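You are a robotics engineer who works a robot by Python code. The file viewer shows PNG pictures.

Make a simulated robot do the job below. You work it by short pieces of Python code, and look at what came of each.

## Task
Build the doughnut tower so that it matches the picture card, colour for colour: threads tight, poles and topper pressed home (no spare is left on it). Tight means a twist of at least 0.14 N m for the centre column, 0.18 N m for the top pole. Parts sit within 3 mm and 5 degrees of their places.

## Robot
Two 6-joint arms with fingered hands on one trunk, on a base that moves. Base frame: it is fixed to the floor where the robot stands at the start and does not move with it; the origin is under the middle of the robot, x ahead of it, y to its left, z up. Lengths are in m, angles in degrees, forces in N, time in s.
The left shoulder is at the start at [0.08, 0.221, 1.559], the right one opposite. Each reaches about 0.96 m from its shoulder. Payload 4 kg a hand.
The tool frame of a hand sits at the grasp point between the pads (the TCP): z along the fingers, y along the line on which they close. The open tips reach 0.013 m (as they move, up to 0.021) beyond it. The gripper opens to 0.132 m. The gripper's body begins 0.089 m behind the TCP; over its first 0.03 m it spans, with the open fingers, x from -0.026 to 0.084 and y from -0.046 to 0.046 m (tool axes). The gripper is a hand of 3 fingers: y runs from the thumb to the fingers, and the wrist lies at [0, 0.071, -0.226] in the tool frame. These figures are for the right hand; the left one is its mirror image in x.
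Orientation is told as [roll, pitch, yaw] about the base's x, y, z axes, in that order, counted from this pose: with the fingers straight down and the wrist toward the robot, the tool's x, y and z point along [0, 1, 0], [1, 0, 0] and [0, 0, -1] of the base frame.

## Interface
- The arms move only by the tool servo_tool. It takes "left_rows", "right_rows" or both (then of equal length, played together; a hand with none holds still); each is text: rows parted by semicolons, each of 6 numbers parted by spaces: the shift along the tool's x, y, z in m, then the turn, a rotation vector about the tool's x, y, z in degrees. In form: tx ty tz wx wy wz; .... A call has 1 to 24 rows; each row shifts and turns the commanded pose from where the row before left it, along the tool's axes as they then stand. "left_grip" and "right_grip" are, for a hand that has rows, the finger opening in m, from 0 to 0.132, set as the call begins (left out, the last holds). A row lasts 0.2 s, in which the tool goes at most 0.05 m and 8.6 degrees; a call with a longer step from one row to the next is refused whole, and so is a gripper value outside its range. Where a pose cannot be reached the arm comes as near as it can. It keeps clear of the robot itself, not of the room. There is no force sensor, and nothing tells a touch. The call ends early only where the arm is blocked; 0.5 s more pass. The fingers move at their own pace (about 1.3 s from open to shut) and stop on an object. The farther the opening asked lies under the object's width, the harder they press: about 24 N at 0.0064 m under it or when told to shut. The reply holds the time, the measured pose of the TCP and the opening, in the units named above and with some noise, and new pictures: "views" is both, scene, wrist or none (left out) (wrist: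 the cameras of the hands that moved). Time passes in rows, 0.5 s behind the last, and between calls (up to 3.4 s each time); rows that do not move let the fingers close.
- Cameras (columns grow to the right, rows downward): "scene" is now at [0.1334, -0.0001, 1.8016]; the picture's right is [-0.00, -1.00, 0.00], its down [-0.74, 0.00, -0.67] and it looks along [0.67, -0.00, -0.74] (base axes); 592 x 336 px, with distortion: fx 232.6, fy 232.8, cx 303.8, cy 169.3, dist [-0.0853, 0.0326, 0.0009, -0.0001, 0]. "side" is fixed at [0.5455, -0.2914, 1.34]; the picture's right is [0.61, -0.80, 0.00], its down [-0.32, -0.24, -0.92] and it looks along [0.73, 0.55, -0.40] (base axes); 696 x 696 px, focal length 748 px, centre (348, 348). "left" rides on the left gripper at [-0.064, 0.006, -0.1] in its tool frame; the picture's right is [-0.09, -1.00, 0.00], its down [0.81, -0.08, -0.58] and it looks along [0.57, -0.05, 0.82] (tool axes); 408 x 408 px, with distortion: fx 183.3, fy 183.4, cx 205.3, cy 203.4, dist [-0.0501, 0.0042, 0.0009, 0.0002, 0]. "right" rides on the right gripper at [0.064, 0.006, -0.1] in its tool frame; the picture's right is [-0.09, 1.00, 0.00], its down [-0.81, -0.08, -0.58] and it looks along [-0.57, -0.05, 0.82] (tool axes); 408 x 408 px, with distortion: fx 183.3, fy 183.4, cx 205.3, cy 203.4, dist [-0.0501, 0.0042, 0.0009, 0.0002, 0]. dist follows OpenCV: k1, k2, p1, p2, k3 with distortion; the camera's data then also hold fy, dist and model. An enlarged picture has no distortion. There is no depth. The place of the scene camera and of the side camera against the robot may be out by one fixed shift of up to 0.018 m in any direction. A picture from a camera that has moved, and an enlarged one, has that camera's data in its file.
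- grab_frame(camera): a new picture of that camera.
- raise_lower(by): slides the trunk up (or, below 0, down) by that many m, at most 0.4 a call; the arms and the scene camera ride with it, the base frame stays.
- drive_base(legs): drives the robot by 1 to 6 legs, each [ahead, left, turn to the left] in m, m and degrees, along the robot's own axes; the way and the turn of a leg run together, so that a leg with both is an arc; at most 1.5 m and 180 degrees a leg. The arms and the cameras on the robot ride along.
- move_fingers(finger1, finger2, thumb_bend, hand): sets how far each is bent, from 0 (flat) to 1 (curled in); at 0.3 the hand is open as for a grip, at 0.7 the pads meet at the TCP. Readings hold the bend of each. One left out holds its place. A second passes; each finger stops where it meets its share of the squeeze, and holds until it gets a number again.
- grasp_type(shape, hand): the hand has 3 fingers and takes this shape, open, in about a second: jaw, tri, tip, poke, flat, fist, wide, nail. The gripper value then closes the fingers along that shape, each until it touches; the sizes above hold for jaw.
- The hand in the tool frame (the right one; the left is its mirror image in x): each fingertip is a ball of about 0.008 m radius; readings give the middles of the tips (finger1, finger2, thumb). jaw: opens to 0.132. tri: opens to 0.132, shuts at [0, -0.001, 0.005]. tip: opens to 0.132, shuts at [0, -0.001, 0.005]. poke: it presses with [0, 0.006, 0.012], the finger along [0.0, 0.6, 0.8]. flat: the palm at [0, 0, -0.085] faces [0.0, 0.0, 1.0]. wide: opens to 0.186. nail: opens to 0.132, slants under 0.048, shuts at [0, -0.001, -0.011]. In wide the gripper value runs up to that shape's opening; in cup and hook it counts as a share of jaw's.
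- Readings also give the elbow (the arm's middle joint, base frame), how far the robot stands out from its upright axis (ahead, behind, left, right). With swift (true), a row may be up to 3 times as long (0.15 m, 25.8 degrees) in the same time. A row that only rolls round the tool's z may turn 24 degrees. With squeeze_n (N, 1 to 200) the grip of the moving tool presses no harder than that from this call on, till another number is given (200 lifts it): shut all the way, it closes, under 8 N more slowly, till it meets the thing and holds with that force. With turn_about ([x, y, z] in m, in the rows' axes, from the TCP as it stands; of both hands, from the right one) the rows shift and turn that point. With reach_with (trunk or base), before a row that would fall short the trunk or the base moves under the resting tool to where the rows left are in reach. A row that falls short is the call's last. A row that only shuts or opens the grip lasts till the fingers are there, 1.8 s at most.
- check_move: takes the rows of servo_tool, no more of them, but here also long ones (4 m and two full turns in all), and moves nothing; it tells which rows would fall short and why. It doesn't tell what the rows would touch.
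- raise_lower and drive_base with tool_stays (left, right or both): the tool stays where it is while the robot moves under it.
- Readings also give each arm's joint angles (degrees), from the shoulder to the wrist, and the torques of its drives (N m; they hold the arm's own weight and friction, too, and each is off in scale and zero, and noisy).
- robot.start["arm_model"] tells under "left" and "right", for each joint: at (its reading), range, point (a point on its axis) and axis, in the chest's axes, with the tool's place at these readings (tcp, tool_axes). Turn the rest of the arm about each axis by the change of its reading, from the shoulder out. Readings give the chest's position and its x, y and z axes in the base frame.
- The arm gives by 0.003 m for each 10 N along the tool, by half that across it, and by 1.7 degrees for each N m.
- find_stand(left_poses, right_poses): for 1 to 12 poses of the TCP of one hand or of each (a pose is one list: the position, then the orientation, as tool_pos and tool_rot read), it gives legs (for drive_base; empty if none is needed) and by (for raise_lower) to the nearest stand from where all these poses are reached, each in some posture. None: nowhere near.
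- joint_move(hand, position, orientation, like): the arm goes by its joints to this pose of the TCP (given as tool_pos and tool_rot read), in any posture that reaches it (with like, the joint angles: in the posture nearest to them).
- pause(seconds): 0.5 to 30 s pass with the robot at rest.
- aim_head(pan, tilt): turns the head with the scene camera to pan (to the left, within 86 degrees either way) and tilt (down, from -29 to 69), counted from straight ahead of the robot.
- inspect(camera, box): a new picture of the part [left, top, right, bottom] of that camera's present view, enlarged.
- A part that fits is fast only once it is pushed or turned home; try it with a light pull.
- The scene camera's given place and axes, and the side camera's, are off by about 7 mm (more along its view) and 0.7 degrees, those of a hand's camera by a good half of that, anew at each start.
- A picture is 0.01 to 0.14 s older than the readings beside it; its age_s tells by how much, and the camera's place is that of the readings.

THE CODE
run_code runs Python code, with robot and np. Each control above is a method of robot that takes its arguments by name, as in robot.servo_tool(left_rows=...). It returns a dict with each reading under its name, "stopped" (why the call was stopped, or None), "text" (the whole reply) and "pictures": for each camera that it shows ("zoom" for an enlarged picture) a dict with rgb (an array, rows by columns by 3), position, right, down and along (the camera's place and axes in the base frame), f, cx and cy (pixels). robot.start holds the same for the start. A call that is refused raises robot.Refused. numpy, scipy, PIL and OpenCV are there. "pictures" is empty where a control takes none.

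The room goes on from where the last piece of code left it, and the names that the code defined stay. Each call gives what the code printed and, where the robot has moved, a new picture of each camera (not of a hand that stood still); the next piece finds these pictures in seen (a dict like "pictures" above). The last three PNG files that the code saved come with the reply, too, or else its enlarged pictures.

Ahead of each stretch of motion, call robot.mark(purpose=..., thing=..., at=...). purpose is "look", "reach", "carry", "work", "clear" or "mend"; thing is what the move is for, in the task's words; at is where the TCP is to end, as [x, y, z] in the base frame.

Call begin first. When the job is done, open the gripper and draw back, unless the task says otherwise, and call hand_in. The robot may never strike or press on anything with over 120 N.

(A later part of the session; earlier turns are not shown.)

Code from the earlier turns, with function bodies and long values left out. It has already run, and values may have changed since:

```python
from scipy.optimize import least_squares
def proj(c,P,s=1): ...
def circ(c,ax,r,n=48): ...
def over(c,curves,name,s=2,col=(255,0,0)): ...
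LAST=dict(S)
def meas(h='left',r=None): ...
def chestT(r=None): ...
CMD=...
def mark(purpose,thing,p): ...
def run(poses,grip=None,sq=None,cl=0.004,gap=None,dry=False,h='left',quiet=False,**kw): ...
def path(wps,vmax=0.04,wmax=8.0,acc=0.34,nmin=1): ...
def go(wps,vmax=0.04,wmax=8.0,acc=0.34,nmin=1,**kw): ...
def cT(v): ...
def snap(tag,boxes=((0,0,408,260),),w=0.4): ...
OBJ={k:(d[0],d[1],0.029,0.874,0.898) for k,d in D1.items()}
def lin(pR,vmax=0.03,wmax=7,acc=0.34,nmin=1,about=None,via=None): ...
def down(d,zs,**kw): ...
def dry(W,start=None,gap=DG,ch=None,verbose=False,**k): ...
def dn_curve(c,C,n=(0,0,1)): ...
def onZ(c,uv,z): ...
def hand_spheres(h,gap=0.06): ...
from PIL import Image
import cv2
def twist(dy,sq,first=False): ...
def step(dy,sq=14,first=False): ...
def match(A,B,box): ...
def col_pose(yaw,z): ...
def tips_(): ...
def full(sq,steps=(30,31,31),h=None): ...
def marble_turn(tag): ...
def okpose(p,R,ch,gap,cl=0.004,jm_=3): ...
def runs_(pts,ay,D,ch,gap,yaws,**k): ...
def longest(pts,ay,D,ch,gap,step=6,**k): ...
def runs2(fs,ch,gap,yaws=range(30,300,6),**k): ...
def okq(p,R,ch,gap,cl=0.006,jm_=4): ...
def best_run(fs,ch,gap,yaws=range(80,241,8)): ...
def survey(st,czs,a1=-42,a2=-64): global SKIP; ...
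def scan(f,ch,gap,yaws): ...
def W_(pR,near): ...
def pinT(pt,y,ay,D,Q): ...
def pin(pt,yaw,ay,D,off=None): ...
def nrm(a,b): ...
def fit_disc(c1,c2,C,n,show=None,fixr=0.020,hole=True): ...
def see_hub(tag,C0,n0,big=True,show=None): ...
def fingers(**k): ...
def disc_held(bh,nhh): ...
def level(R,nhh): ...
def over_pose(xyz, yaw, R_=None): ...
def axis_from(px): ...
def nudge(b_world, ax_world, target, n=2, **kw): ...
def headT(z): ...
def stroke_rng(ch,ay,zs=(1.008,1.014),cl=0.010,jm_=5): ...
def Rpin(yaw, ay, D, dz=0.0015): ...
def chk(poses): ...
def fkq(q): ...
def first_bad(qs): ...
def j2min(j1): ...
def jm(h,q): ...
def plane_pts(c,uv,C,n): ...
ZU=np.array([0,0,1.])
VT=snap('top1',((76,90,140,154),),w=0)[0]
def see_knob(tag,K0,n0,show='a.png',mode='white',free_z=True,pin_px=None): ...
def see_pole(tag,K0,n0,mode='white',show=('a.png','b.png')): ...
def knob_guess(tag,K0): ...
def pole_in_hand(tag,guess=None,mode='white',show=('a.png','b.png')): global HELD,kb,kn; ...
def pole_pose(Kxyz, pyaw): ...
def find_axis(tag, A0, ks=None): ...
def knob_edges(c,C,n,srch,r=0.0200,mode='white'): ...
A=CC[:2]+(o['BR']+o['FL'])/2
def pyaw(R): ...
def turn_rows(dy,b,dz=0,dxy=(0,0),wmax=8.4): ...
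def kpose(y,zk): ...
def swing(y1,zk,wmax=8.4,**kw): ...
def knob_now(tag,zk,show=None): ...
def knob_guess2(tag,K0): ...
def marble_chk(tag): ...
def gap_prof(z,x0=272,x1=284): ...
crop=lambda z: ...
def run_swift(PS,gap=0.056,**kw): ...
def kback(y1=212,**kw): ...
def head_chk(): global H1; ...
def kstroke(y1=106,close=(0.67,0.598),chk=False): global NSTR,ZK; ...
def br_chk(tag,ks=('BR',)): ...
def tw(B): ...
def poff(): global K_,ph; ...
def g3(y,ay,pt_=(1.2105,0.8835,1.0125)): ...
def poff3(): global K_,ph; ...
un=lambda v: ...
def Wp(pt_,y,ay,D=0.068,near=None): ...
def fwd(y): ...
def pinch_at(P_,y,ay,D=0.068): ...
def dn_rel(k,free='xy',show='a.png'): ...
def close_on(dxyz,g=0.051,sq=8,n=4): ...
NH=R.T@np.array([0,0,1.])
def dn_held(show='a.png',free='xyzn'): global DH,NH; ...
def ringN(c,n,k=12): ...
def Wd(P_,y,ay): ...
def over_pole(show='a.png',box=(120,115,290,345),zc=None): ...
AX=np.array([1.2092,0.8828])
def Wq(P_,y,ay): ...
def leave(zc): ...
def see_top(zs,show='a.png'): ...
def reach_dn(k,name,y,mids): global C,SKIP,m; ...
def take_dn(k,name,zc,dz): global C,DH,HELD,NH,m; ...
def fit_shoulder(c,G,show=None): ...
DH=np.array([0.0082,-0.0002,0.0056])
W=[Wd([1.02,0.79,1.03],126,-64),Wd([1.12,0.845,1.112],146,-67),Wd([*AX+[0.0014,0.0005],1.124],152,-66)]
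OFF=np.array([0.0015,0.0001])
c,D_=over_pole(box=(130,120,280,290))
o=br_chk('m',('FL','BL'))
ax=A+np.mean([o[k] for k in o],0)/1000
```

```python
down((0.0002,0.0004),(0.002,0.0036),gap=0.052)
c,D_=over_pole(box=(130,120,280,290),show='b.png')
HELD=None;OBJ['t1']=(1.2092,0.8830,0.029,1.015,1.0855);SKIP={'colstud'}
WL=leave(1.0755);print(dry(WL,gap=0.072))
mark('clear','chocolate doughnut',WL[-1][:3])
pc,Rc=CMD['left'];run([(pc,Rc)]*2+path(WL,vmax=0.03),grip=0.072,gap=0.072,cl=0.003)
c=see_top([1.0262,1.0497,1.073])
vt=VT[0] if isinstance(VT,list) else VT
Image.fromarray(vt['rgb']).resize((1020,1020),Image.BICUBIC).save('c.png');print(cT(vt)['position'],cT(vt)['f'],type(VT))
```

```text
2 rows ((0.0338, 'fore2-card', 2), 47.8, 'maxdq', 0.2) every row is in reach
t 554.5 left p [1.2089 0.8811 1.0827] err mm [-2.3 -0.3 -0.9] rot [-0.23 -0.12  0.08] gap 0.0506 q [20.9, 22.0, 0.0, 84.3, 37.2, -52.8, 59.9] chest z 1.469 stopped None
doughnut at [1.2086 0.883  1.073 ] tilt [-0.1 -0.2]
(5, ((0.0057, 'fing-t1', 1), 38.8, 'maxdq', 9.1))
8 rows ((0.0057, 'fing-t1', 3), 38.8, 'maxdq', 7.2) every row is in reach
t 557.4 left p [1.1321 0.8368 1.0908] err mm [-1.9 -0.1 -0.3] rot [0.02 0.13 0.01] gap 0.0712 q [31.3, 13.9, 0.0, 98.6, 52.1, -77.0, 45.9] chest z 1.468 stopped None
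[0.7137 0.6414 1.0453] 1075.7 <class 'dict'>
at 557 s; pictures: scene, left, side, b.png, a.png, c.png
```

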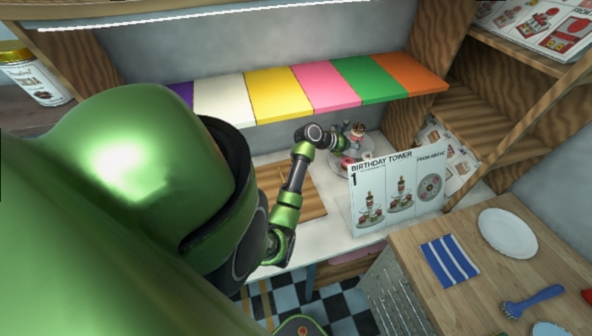

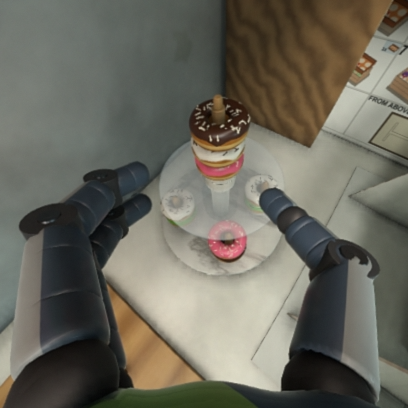

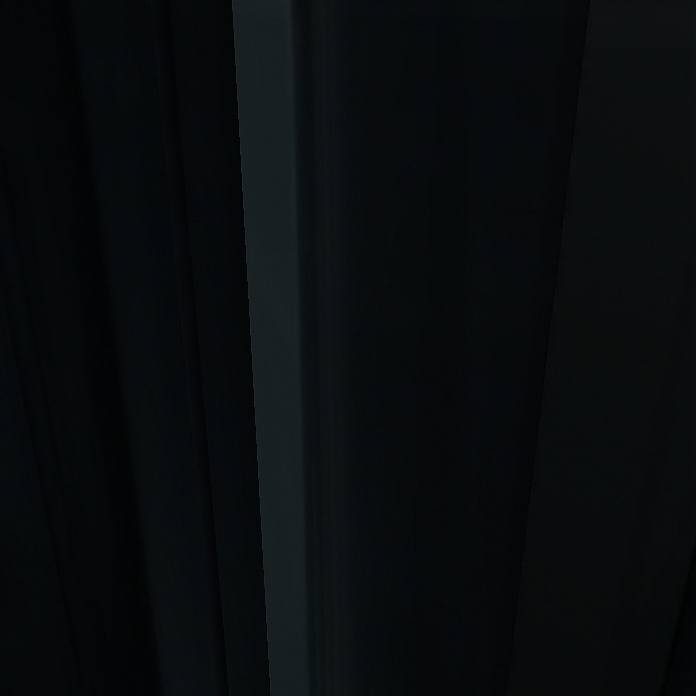

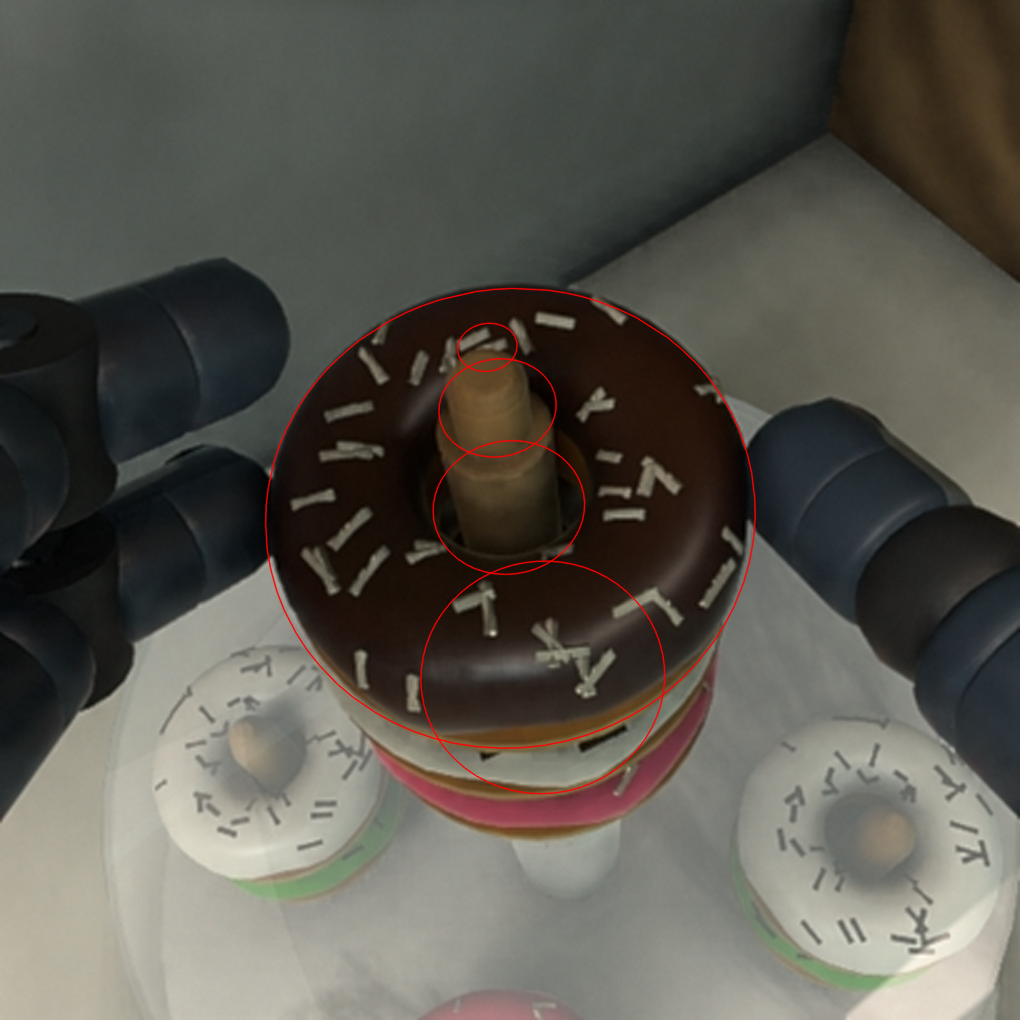

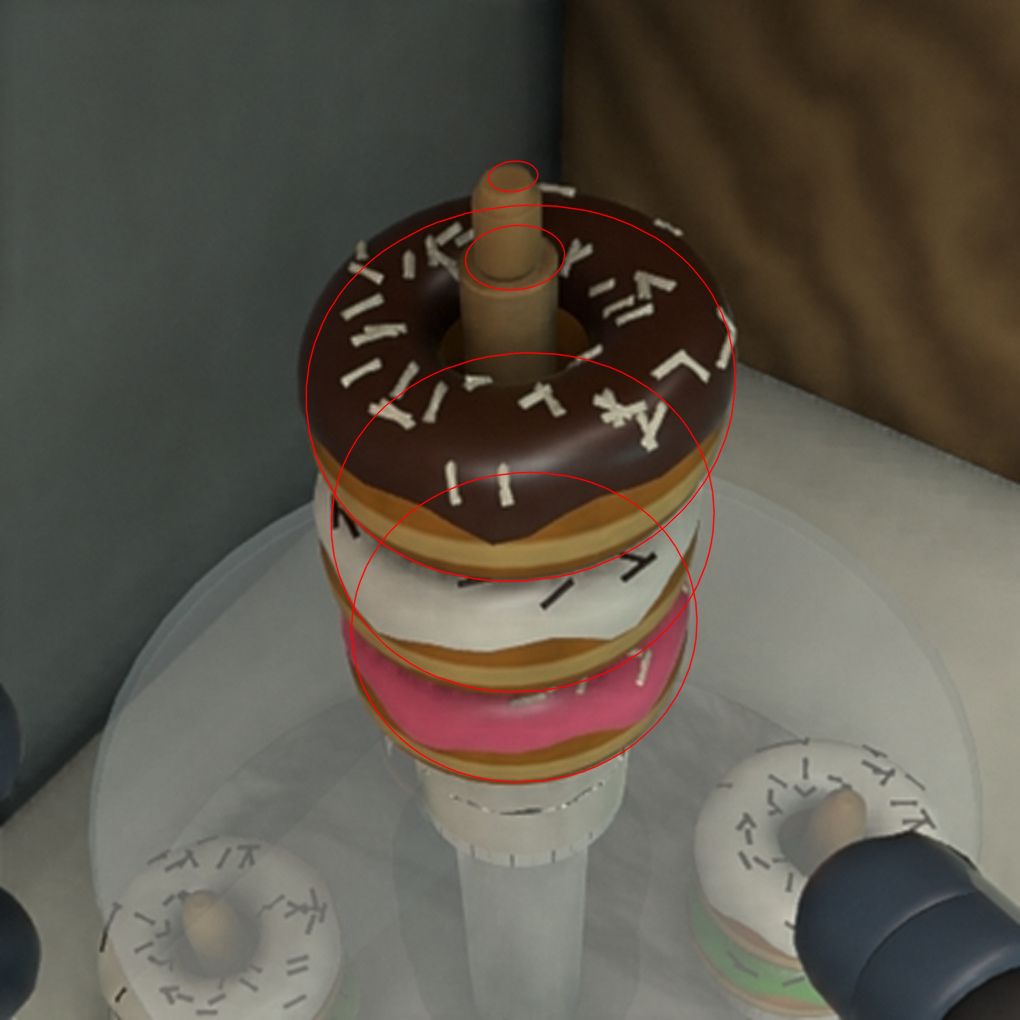

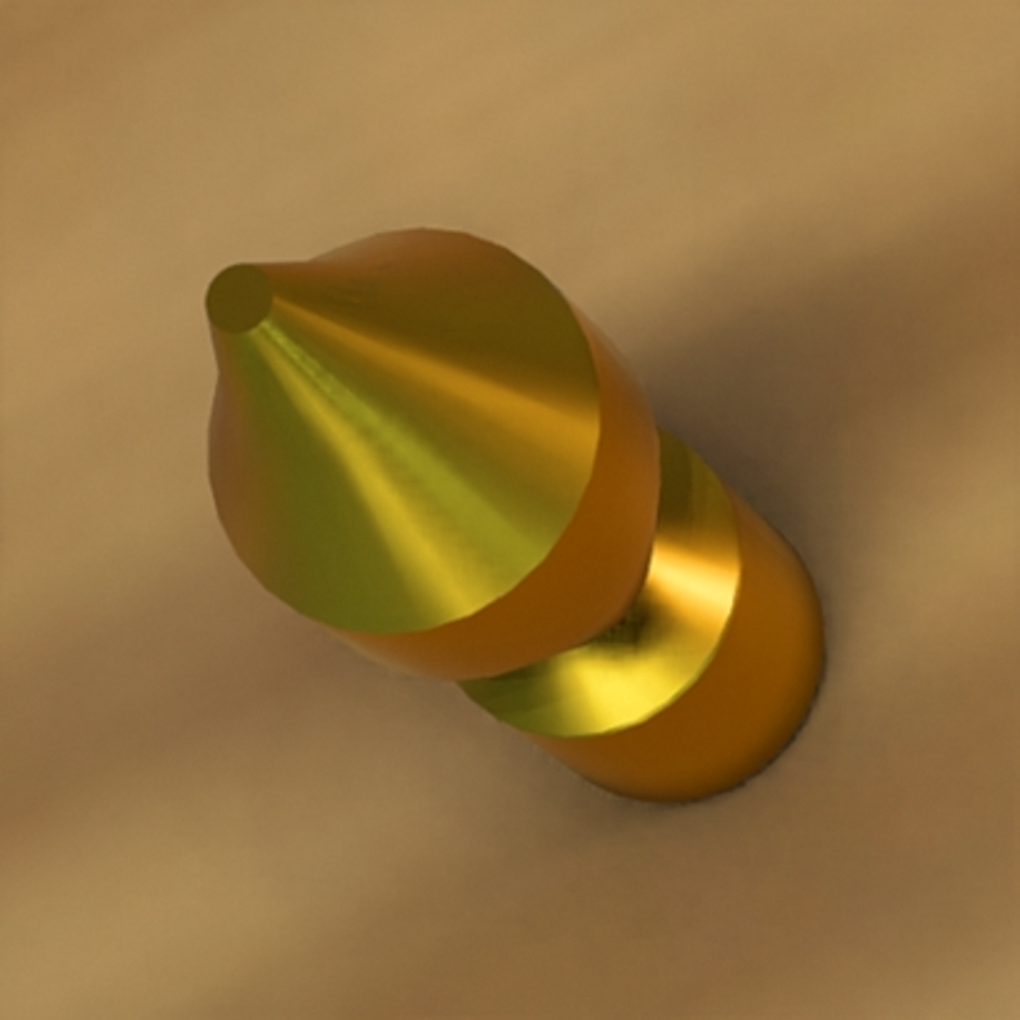

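```python
DT=0.031;PT=np.array([0.006,-0.0005,0.0050])
TP=np.array([0.6454,0.7695]);SKIP={'colstud','topper'}
def tpin(P_,y,ay): return pin(P_,y,ay,DT,off=PT)
def lowest(pR,gap):
    p,R=pR;return {k:round(float(((s[:,:3]@R.T+p)[:,2]-s[:,3]).min()-0.875)*1000) for k,s in hand_spheres('left',gap).items()}
for ay in(-60,-66,-72,-78):
    print(ay,lowest(tpin([*TP,0.890],170,ay),0.036),scan(lambda y:tpin([*TP,0.890],y,ay),chestT(),0.036,range(140,215,10)))
SKIP={'colstud','toppole'}
for z in(1.137,1.125,1.100):
    for ay in(-66,-72,-78):
        print(z,ay,scan(lambda y:tpin([*AX,z],y,ay),chestT(),0.036,range(130,215,10)))
```

```text
-60 {'neck': 57, 'palm': 46, 'cam': 100, 'fing': 3} 140:24 palm-greenC j3 q7=-16 | 150:30 palm-greenC j7 q7=-9 | 160:41 palm-greenC j9 q7=-3 | 170:46 palm-table j12 q7=4 | 180:46 palm-table j18 q7=12 | 190:46 palm-table j25 q7=24 | 200:46 palm-table j24 q7=42 | 210:46 palm-table j7 q7=71
-66 {'neck': 44, 'palm': 35, 'cam': 91, 'fing': 3} 140:11 palm-greenC j4 q7=-22 | 150:18 palm-greenC j5 q7=-16 | 160:31 palm-greenC j6 q7=-10 | 170:35 palm-table j10 q7=-4 | 180:35 palm-table j16 q7=3 | 190:35 palm-table j23 q7=13 | 200:35 palm-table j21 q7=32 | 210:35 palm-table j3 q7=71
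-72 {'neck': 30, 'palm': 22, 'cam': 81, 'fing': 3} 140:-1 palm-greenC j2 q7=-28 | 150:6 palm-greenC j2 q7=-23 | 160:22 palm-greenC j4 q7=-18 | 170:23 palm-table j8 q7=-13 | 180:23 palm-table j15 q7=-7 | 190:23 palm-table j23 q7=1 | 200:23 palm-table j19 q7=17 | 210:23 palm-table j0 q7=73
-78 {'neck': 15, 'palm': 9, 'cam': 71, 'fing': 1} 140:-15 palm-greenC j1 q7=-34 | 150:-3 palm-greenC j1 q7=-30 | 160:9 palm-table j2 q7=-25 | 170:9 palm-table j6 q7=-21 | 180:9 palm-table j13 q7=-17 | 190:9 palm-table j23 q7=-12 | 200:9 palm-table j18 q7=-3 | 210:9 palm-table j0 q7=94
1.137 -66 130:-22 wrist-shelf j39 q7=41 | 140:-18 wrist-shelf j46 q7=51 | 150:-9 wrist-shelf j50 q7=64 | 160:6 cam-shelf j51 q7=77 | 170:6 cam-shelf j53 q7=92 | 180:6 cam-shelf j56 q7=106 | 190:6 cam-shelf j50 q7=121 | 200:6 cam-shelf j36 q7=135 | 210:6 cam-shelf j22 q7=149
1.137 -72 130:-14 wrist-shelf j45 q7=35 | 140:3 wrist-shelf j48 q7=46 | 150:14 wrist-shelf j47 q7=59 | 160:14 cam-shelf j48 q7=75 | 170:14 cam-shelf j51 q7=91 | 180:14 cam-shelf j54 q7=108 | 190:14 cam-shelf j48 q7=123 | 200:14 cam-shelf j33 q7=138 | 210:14 cam-shelf j19 q7=152
1.137 -78 130:8 wrist-shelf j47 q7=28 | 140:21 wrist-shelf j45 q7=40 | 150:23 cam-shelf j45 q7=54 | 160:23 cam-shelf j46 q7=72 | 170:23 cam-shelf j49 q7=92 | 180:23 cam-shelf j53 q7=110 | 190:23 cam-shelf j44 q7=127 | 200:23 cam-shelf j30 q7=141 | 210:23 cam-shelf j14 q7=157
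1.125 -66 130:-23 wrist-shelf j40 q7=39 | 140:-7 wrist-shelf j47 q7=50 | 150:1 wrist-shelf j49 q7=63 | 160:12 wrist-shelf j50 q7=77 | 170:18 cam-shelf j52 q7=92 | 180:18 cam-shelf j56 q7=107 | 190:18 cam-shelf j49 q7=122 | 200:18 cam-shelf j35 q7=136 | 210:18 cam-shelf j20 q7=151
1.125 -72 130:-2 wrist-shelf j46 q7=33 | 140:9 wrist-shelf j47 q7=45 | 150:25 wrist-shelf j47 q7=59 | 160:26 cam-shelf j48 q7=74 | 170:26 cam-shelf j50 q7=92 | 180:26 cam-shelf j54 q7=109 | 190:26 cam-shelf j47 q7=124 | 200:26 cam-shelf j32 q7=139 | 210:26 cam-shelf j17 q7=155
1.125 -78 130:20 wrist-shelf j47 q7=26 | 140:27 fing-t1 j45 q7=38 | 150:25 fore2-card j45 q7=53 | 160:15 fore2-card j46 q7=72 | 170:20 fore2-card j48 q7=92 | 180:22 neck-card j52 q7=112 | 190:21 neck-card j43 q7=128 | 200:22 wrist-card j28 q7=143 | 210:24 wrist-card j11 q7=160
1.1 -66 130:1 wrist-shelf j43 q7=37 | 140:2 fing-t1 j49 q7=48 | 150:2 fing-t1 j48 q7=61 | 160:2 fing-t1 j49 q7=76 | 170:2 fing-t1 j51 q7=92 | 180:2 fing-t1 j55 q7=108 | 190:2 fing-t1 j47 q7=124 | 200:2 fing-t1 j32 q7=139 | 210:2 fing-t1 j16 q7=155
1.1 -72 130:2 fing-t1 j48 q7=30 | 140:2 fing-t1 j46 q7=42 | 150:2 fing-t1 j46 q7=56 | 160:2 fing-t1 j47 q7=73 | 170:2 fing-t1 j49 q7=92 | 180:2 fing-t1 j53 q7=111 | 190:2 fing-t1 j44 q7=127 | 200:2 fing-t1 j28 q7=143 | 210:2 fing-t1 j11 q7=160
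1.1 -78 130:2 fing-t1 j46 q7=23 | 140:2 fing-t1 j44 q7=35 | 150:2 fing-t1 j44 q7=51 | 160:-5 fore2-card j45 q7=71 | 170:0 fore2-card j48 q7=94 | 180:0 neck-card j52 q7=115 | 190:-1 neck-card j39 q7=132 | 200:-2 wrist-card j23 q7=148 | 210:2 fing-t1 j3 q7=168
at 557 s; pictures: none, as the robot has not moved
```

```python
def Wt(P_,y,ay): return W_(tpin(P_,y,ay),y)
SKIP={'colstud'}
W=[Wt([0.96,0.80,1.04],138,-65),Wt([0.76,0.755,0.95],165,-70),Wt(np.r_[TP,0.897]-fwd(185)*0.032,185,-72)]
print(dry(W,gap=0.05,verbose=True));print(chk(path(W)))
```

```text
1 [1.1217 0.8342 1.0891] [ 32.  13.   0.  99.  52. -78.  45.] 0.019 wrist-shelf
2 [1.097  0.8285 1.0845] [ 34.  10.   0. 103.  51. -80.  43.] 0.024 wrist-shelf
3 [1.061  0.8203 1.0764] [ 36.   6.   0. 107.  50. -81.  40.] 0.039 wrist-shelf
4 [1.0252 0.8121 1.067 ] [ 39.   1.   0. 111.  50. -82.  37.] 0.056 wrist-shelf
5 [0.9898 0.804  1.0566] [ 43.  -4.   0. 114.  50. -81.  33.] 0.075 wrist-shelf
6 [0.9545 0.7959 1.0455] [ 47.  -8.   0. 116.  51. -81.  29.] 0.094 wrist-shelf
7 [0.9199 0.7878 1.0325] [ 51. -12.   0. 118.  52. -80.  25.] 0.116 wrist-shelf
8 [0.886  0.7796 1.0178] [ 56. -17.   0. 119.  53. -77.  21.] 0.142 wrist-shelf
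9 [0.8526 0.7716 1.002 ] [ 60. -21.   0. 119.  54. -74.  18.] 0.137 palm-table
10 [0.8193 0.7639 0.9856] [ 65. -25.   0. 118.  56. -70.  14.] 0.119 palm-table
11 [0.7861 0.7567 0.9691] [ 70. -27.   0. 116.  58. -67.  10.] 0.094 fing-topper
12 [0.7524 0.7504 0.953 ] [ 75. -29.   0. 114.  60. -65.   5.] 0.06 fing-topper
13 [0.7186 0.7446 0.937 ] [ 81. -31.   0. 112.  62. -63.   1.] 0.028 fing-topper
14 [0.6848 0.7393 0.9209] [ 86. -31.   0. 109.  65. -61.  -3.] 0.006 fing-topper
15 [0.6618 0.7362 0.9097] [ 90. -31.   0. 107.  66. -58.  -5.] 0.011 fing-topper
16 [0.6504 0.7349 0.904 ] [ 91. -31.   0. 105.  67. -57.  -6.] 0.015 fing-topper
(16, ((0.0059, 'fing-topper', 14), 9.4, 'maxdq', 5.8))
every row is in reach
at 557 s; pictures: scene, side
```

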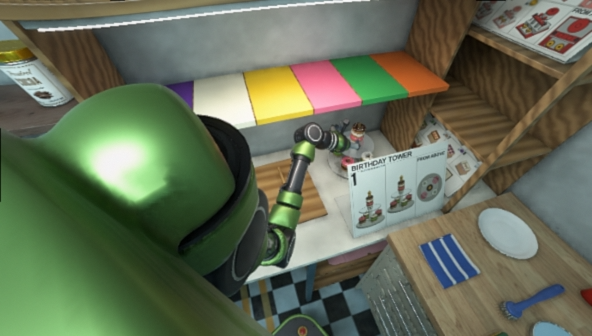

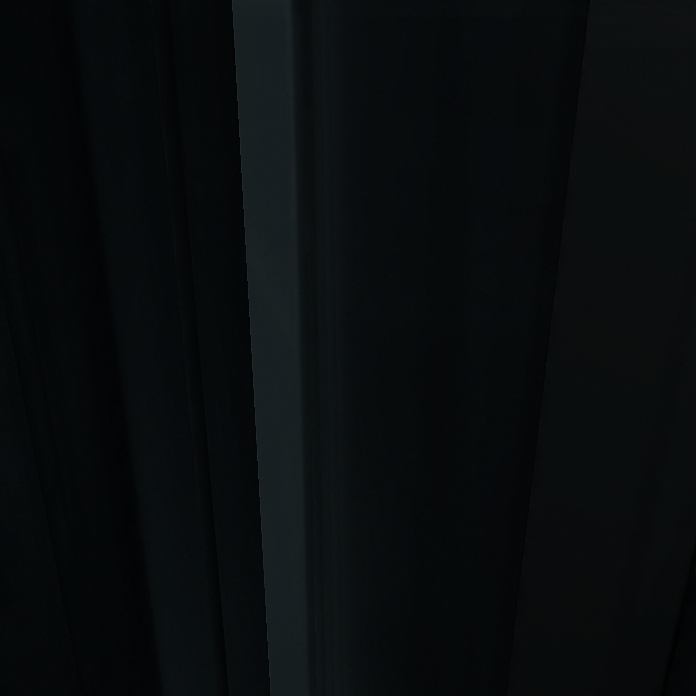

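```python
W=[Wt([0.96,0.80,1.04],138,-65),Wt([0.76,0.745,0.955],167,-70),Wt(np.r_[TP,0.897]-fwd(185)*0.042,185,-72)]
print(dry(W,gap=0.05))
mark('reach','topper',[*TP,0.897])
go(W,grip=0.038,gap=0.05,cl=0.01)
def top_view(G,hw=42):
    c0=cT(snap('topper',((0,0,408,408),),w=0)[0]);m_=proj(c0,np.array([G]))[0]
    return cT(snap('topper',((m_[0]-hw,m_[1]-hw,m_[0]+hw,m_[1]+hw),),w=0)[0])
c1=top_view([*TP,0.895])
over(c1,[circ(np.r_[TP,0.875+z_],ZU,r_) for z_,r_ in((0,0.011),(0.010,0.011),(0.0275,0.0123),(0.041,0.002))],'a.png',3)
```

```text
(16, ((0.0173, 'fing-topper', 14), 7.0, 'maxdq', 6.3))
16 rows ((0.0173, 'fing-topper', 14), 7.0, 'maxdq', 6.3) every row is in reach
t 562.0 left p [0.6493 0.7229 0.9027] err mm [-2.  -2.1 -1.3] rot [-0.01  0.13 -0.05] gap 0.0375 q [94.6, -32.0, 0.0, 105.5, 67.0, -59.9, -8.6] chest z 1.469 stopped None
at 562 s; pictures: scene, left, side, a.png
```

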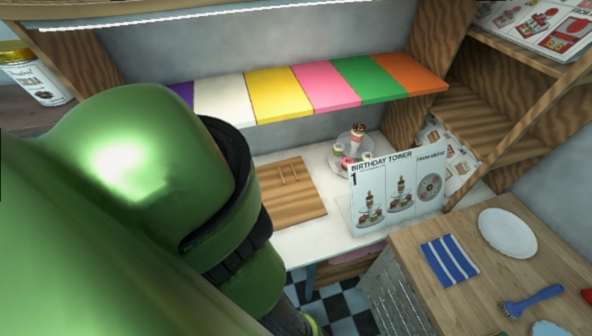

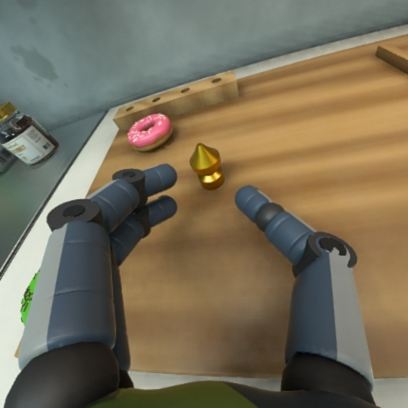

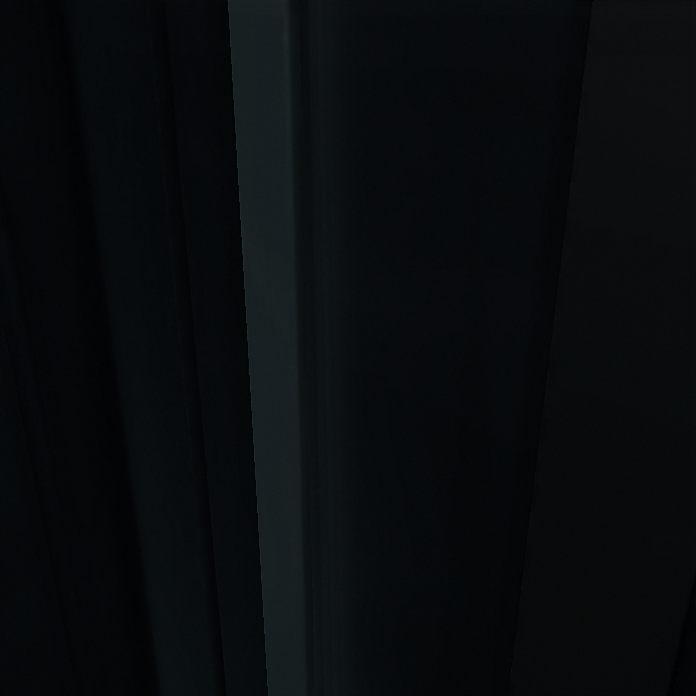

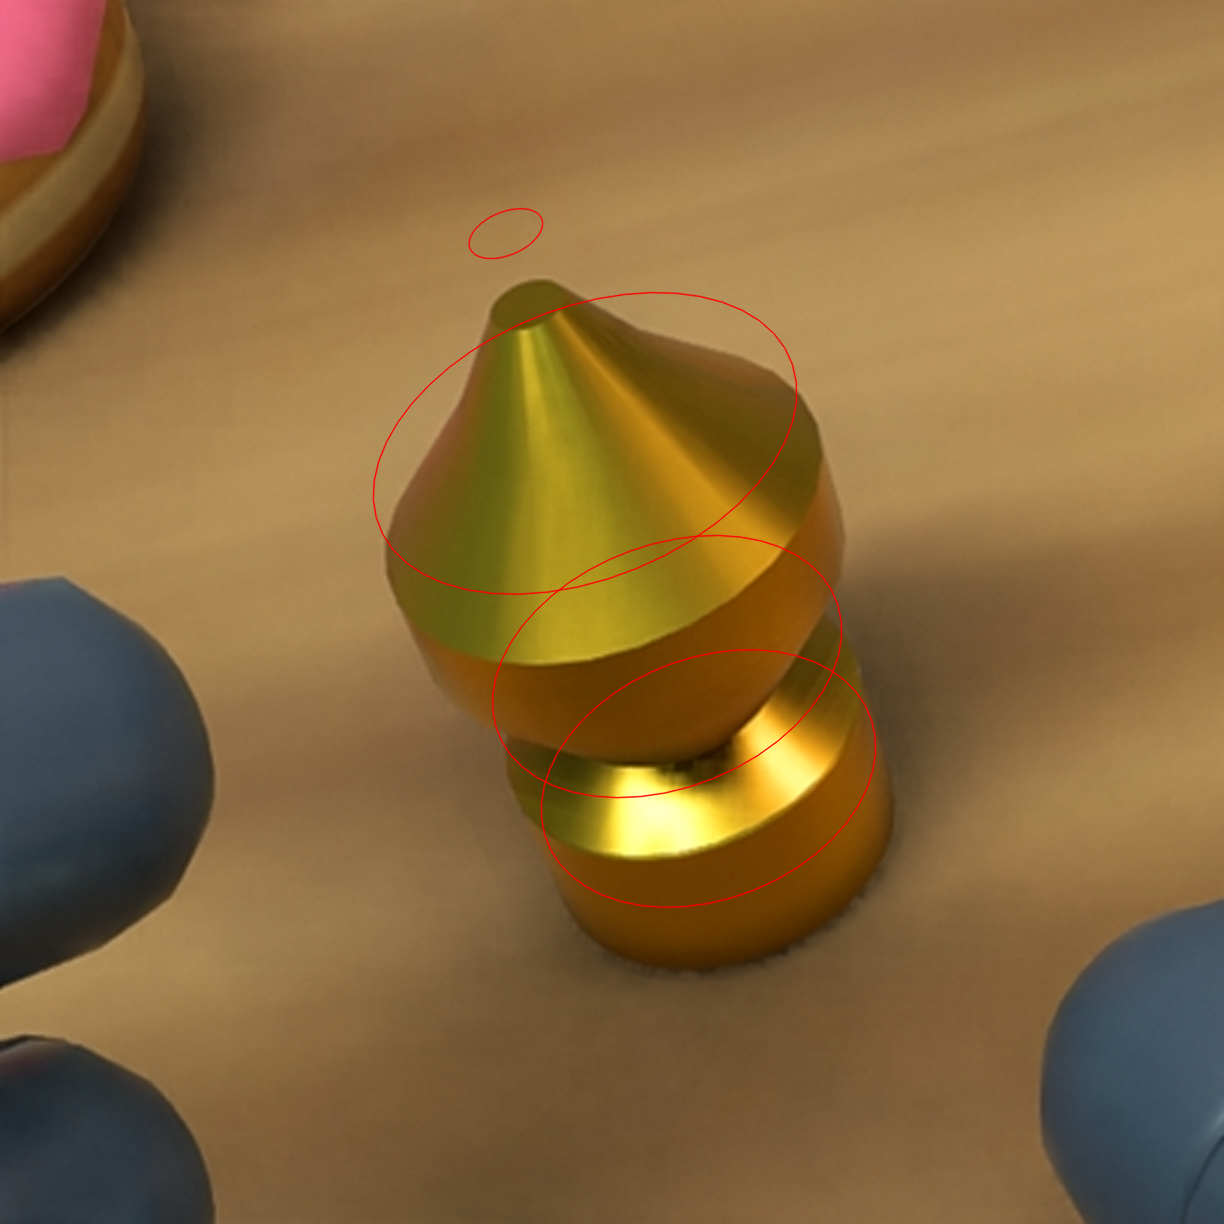

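```python
RG={'bot':[0.0,0.011],'sh':[0.010,0.011],'bulb':[0.0275,0.0123],'tip':[0.041,0.002]}
def arc_edges(c,cen,n,r,srch,half=70,N=48,thr=1.5,full=False):
    g=cv2.GaussianBlur(np.asarray(c['rgb']).astype(np.float32),(0,0),0.9);n=un(n);f_=c['position']-cen;f_=un(f_-n*(f_@n));s_=np.cross(n,f_);out=[];ts=np.linspace(-srch,srch,41)
    for a in np.radians(np.linspace(-180,180,N,endpoint=False) if full else np.linspace(-half,half,N)):
        P_=cen+r*(np.cos(a)*f_+np.sin(a)*s_);P2=cen+r*(np.cos(a+0.01)*f_+np.sin(a+0.01)*s_);u=proj(c,np.array([P_,P2]));t=un(u[1]-u[0]);nn=np.array([t[1],-t[0]]);sc=c['f']/np.linalg.norm(P_-c['position'])
        uv=u[0]+np.outer(ts*sc,nn)-0.5
        if uv.min()<2 or uv[:,0].max()>g.shape[1]-3 or uv[:,1].max()>g.shape[0]-3: continue
        pr=cv2.remap(g,uv[None,:,0].astype(np.float32),uv[None,:,1].astype(np.float32),cv2.INTER_CUBIC)[0]
        m_=np.linalg.norm(np.gradient(pr,axis=0),axis=1)/np.linalg.norm(uv[1]-uv[0]);i=m_.argmax()
        if m_[i]<thr or i in(0,40): continue
        f=(m_[i-1]-m_[i+1])/(2*(m_[i-1]-2*m_[i]+m_[i+1]));out.append(uv[i]+f*(uv[i+1]-uv[i-1])/2+0.5)
    return np.array(out).reshape(-1,2)
def ring_res(c,uv,cen,n,r):
    if len(uv)==0: return np.zeros(0)
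    q=proj(c,circ(cen,n,r,241));d=uv[:,None]-q[None,:-1];j=np.linalg.norm(d,axis=2).argmin(1);t=q[j+1]-q[j-1-(j==0)];t/=np.linalg.norm(t,axis=1)[:,None]
    dd=uv-q[j];return (dd[:,0]*t[:,1]-dd[:,1]*t[:,0])*np.linalg.norm(cen-c['position'])/c['f']
def top_edges(c,B,n,sr_,keys=RG): return {k:arc_edges(c,B+n*RG[k][0],n,RG[k][1],sr_*(0.6 if k=='tip' else 1),full=k=='tip',half=75 if k!='bot' else 65) for k in keys}
def top_draw(c,B,n,name='a.png',extra=()): over(c,[circ(B+n*z_,n,r_,60) for z_,r_ in RG.values()]+list(extra),name,3)
c0=cT(VT)
G1=onZ(c1,(527/3,304/3),0.874+0.041);G0=onZ(c0,(240/2.5,299/2.5),0.874+0.041);print(G1,G0)
Bs=[np.r_[G0[:2],0.874],np.r_[G1[:2],0.874]];cs_=[c0,c1]
for sr_ in(0.0015,0.0008,0.0005):
    E=[top_edges(c,B,ZU,sr_) for c,B in zip(cs_,Bs)]
    def f(x):
        pr={'bot':(0,x[6]),'sh':(x[7],x[6]),'bulb':(x[8],x[9]),'tip':(x[10],x[11])}
        return np.concatenate([ring_res(c,e[k],x[3*i:3*i+3]+ZU*pr[k][0],ZU,pr[k][1])/0.0001 for i,(c,e) in enumerate(zip(cs_,E)) for k in pr]+[[(x[2]-0.874)/0.0002,(x[5]-0.874)/0.0002]])
    s=least_squares(f,np.r_[Bs[0],Bs[1],RG['bot'][1],RG['sh'][0],RG['bulb'],RG['tip']],loss='cauchy',x_scale=1e-3);x=s.x
    Bs=[x[:3],x[3:6]];RG={'bot':[0,x[6]],'sh':[x[7],x[6]],'bulb':[x[8],x[9]],'tip':[x[10],x[11]]}
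    print(np.round(Bs,4),{k:(np.array(v)*1000).round(2).tolist() for k,v in RG.items()},(np.abs(s.fun)<1).sum(),len(s.fun))
top_draw(c0,Bs[0],ZU,'b.png');top_draw(c1,Bs[1],ZU,'a.png')
```

```text
[0.6465 0.7646 0.915 ] [0.6479 0.7656 0.915 ]
[[0.648  0.7654 0.8742]
 [0.6465 0.7646 0.8738]] {'bot': [0.0, 10.71], 'sh': [10.84, 10.71], 'bulb': [28.05, 12.36], 'tip': [41.06, 1.98]} 272 380
[[0.648  0.7654 0.8742]
 [0.6465 0.7646 0.8738]] {'bot': [0.0, 10.71], 'sh': [10.84, 10.71], 'bulb': [28.12, 12.41], 'tip': [41.06, 1.98]} 267 383
[[0.6479 0.7655 0.8741]
 [0.6465 0.7646 0.8739]] {'bot': [0.0, 10.78], 'sh': [10.86, 10.78], 'bulb': [28.08, 12.43], 'tip': [41.0, 1.99]} 263 381
at 562 s; pictures: b.png, a.png
```

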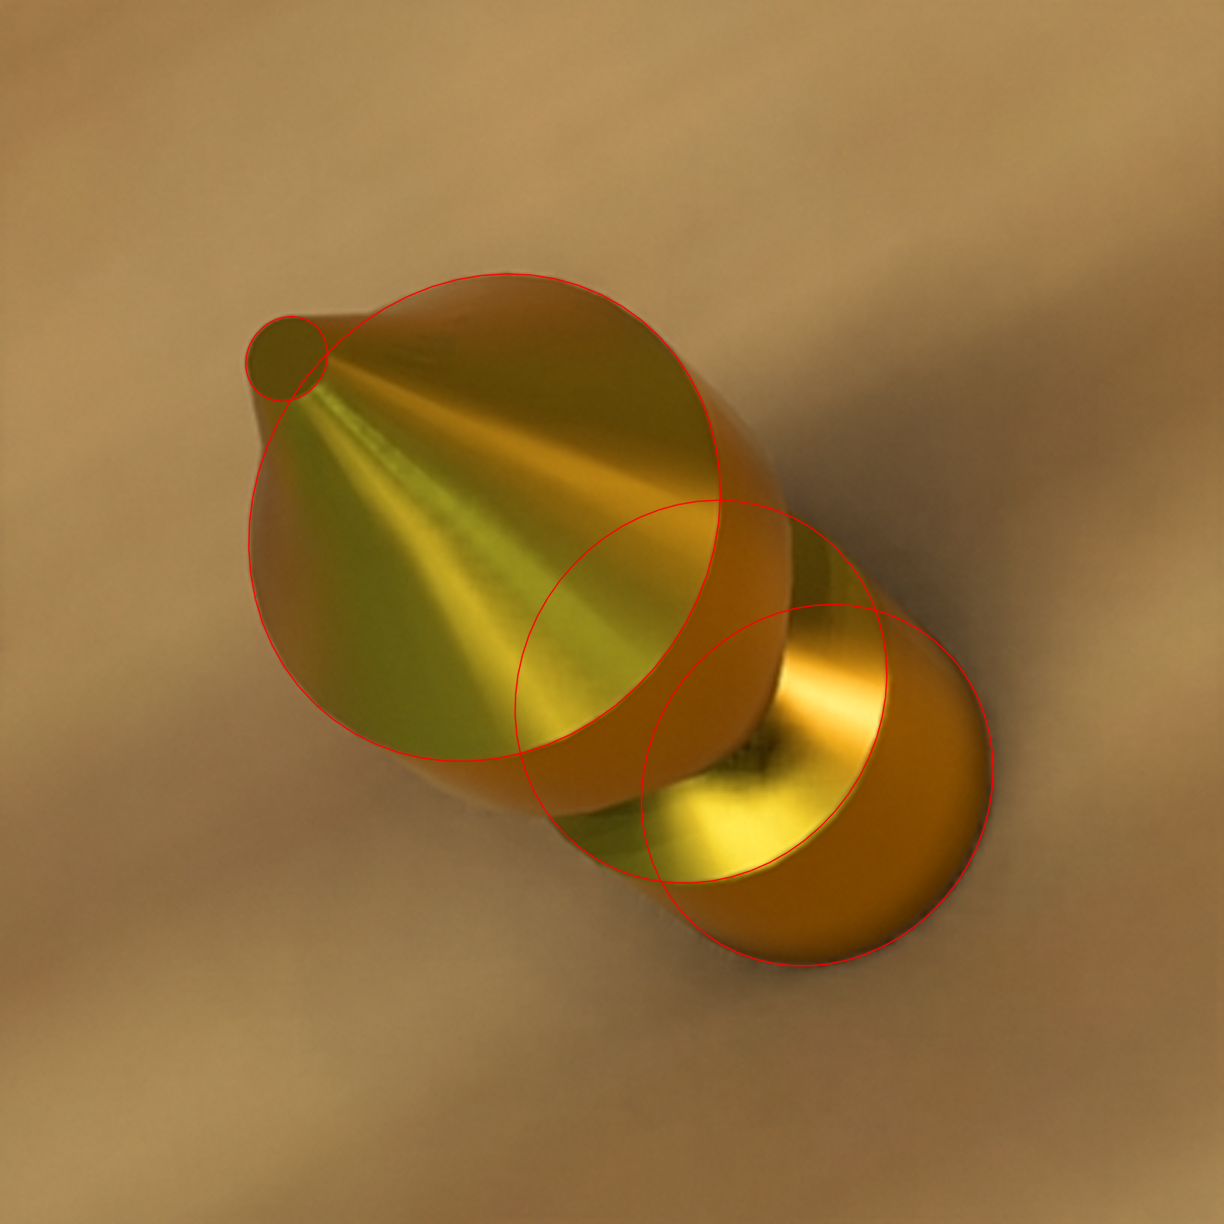

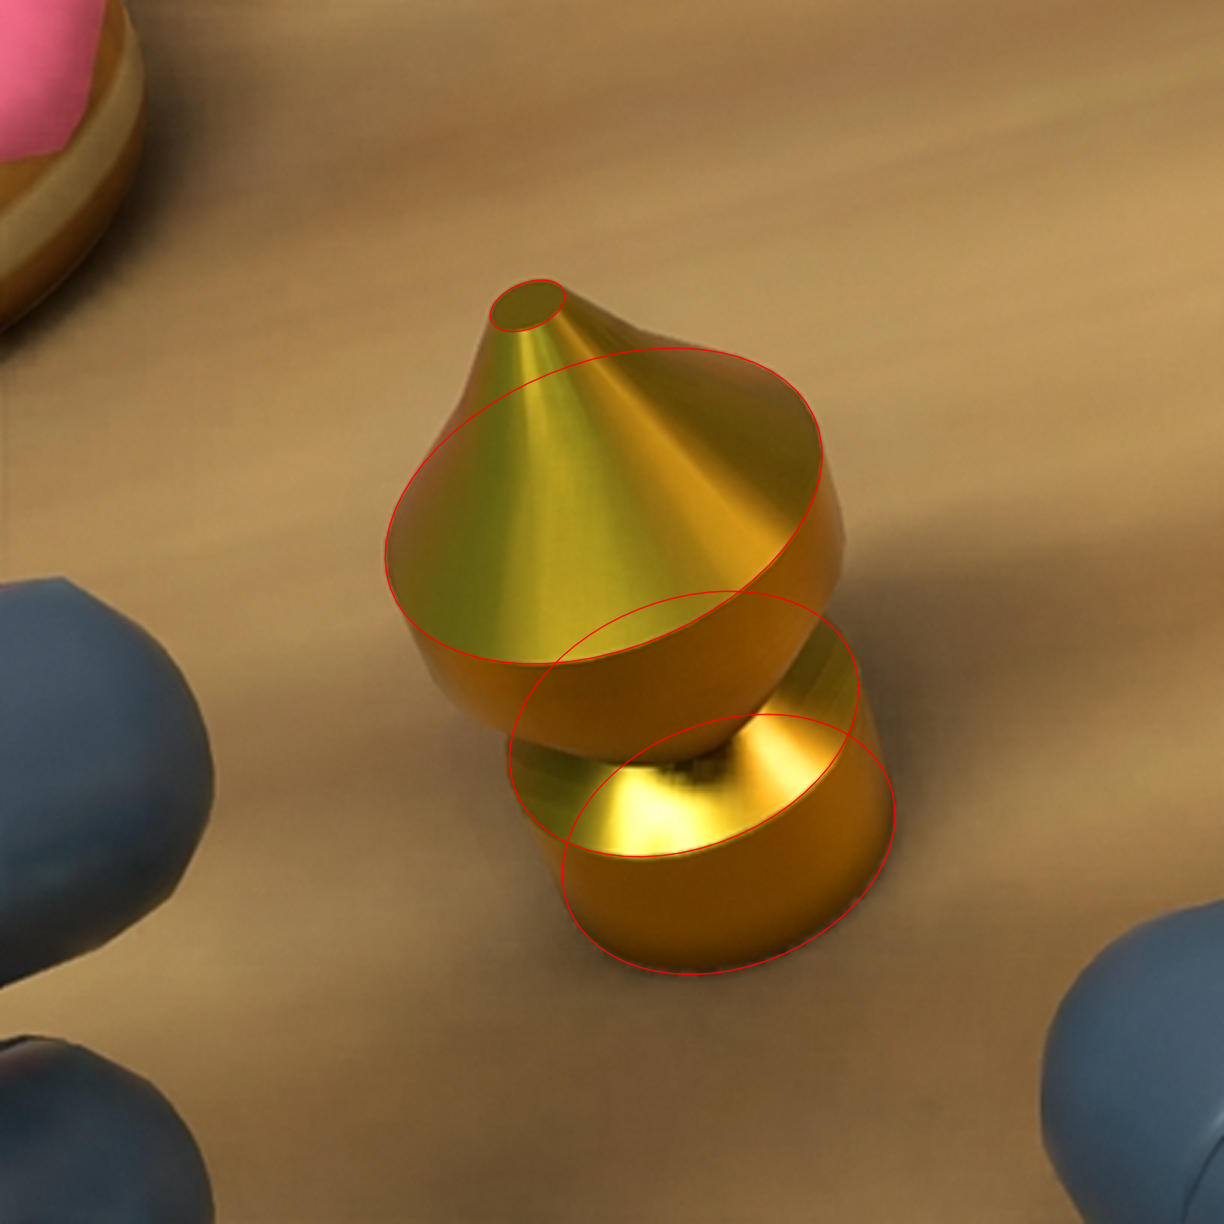

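```python
TP=Bs[1][:2].copy();OBJ['topper']=(*TP,0.0125,0.874,0.905);SKIP={'colstud'}
tgt=tpin([*(TP+[0.0018,0.0016]),0.8928],185,-72);print(lowest(tgt,0.038))
SKIP={'colstud','topper'}
run(lin(tgt,0.014,6,0.4),gap=0.038,sq=30)
def fit_top(c,B,n,free='xyz',srch=(0.002,0.001,0.0005),keys=('bot','sh','bulb','tip'),zs=0.003):
    B=np.array(B,float);n=un(n);B0=B.copy()
    for sr_ in srch:
        e=top_edges(c,B,n,sr_,keys)
        def unp(x): return B+x[:3],(un(n/n[2]+np.r_[x[3:5]*30,0]) if 'n' in free else n)
        def f(x):
            b,m_=unp(x);return np.concatenate([ring_res(c,e[k],b+m_*RG[k][0],m_,RG[k][1])/0.0001 for k in keys]+[[(b[2]-B0[2])/zs*3],x[3:5]*10])
        s=least_squares(f,np.zeros(5),loss='cauchy',x_scale=1e-3);B,n=unp(s.x)
    print('topper',B.round(4),'tilt',np.degrees(n[:2]).round(1),'inl',(np.abs(s.fun)<1).sum(),len(s.fun));return B,n
def top_guess(c,B,n,rng=0.004):
    g=cv2.GaussianBlur(np.asarray(c['rgb']).astype(np.float32),(0,0),1.5);gm=np.sqrt((cv2.Sobel(g,cv2.CV_32F,1,0)**2+cv2.Sobel(g,cv2.CV_32F,0,1)**2).sum(2));gm=np.minimum(gm,np.percentile(gm,95))
    n=un(n);f_=c['position']-B;f_=un(f_-n*(f_@n));s_=np.cross(n,f_);a=np.radians(np.linspace(-70,70,30));arc=np.outer(np.cos(a),f_)+np.outer(np.sin(a),s_)
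    P_=np.vstack([B+n*RG[k][0]+arc*RG[k][1] for k in('bot','sh','bulb')]+[circ(B+n*RG['tip'][0],n,RG['tip'][1],30)]);best_=(-1,None)
    for dx in np.arange(-rng,rng,0.00025):
        for dy in np.arange(-rng,rng,0.00025):
            u=proj(c,P_+[dx,dy,0]).astype(int).clip(0,407);sc=gm[u[:,1],u[:,0]].mean()
            if sc>best_[0]: best_=(sc,B+[dx,dy,0])
    return best_[1]
def top_rel(B,n=ZU,free='xyz',name='a.png',zs=0.003,hw=50):
    c=top_view(B+np.array(n)*0.02,hw);B,n=fit_top(c,top_guess(c,B,n),n,free=free,srch=(0.001,0.0006,0.0004),zs=zs)
    p,R=meas();t=np.array(LAST['left_fingertips'])@R.T+p;m=p+R@PT;y=np.radians(pyawT(R));d=np.array([np.cos(y),np.sin(y),0]);f_=np.array([d[1],-d[0],0]);N_=B+n*0.0162
    print('tips z',t[:,2].round(4),'neck across',((N_-m)@f_*1000).round(1),'along',((N_-m)@d*1000).round(1),'dz',((N_-m)[2]*1000).round(1),'in hand',((R.T@(N_-p))*1000).round(1))
    top_draw(c,B,n,name,[circ(x,un(x-c['position']),0.008,40) for x in t]);return B,n,N_-m,c
def pyawT(R): d=R@np.array([0.012,DT,0.0015]);return np.degrees(np.arctan2(d[1],d[0]))%360
B,n,dN,c=top_rel(np.r_[TP,0.874])
```

```text
{'neck': 32, 'palm': 25, 'cam': 84, 'fing': 6}
5 rows ((0.0259, 'palm-table', 5), 16.0, 'maxdq', 1.5) every row is in reach
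t 563.4 left p [0.6481 0.7623 0.8998] err mm [-2.3 -1.2 -0. ] rot [-0.01  0.13 -0.05] gap 0.0375 q [89.2, -26.9, 0.0, 102.4, 66.0, -55.8, -4.1] chest z 1.469 stopped None
topper [0.6468 0.7662 0.8736] tilt [0. 0.] inl 131 193
tips z [0.9176 0.8975 0.8891] neck across 1.1 along -1.0 dz -3.0 in hand [ 7.9 -2.4  6.9]
at 563 s; pictures: scene, left, side, a.png
```

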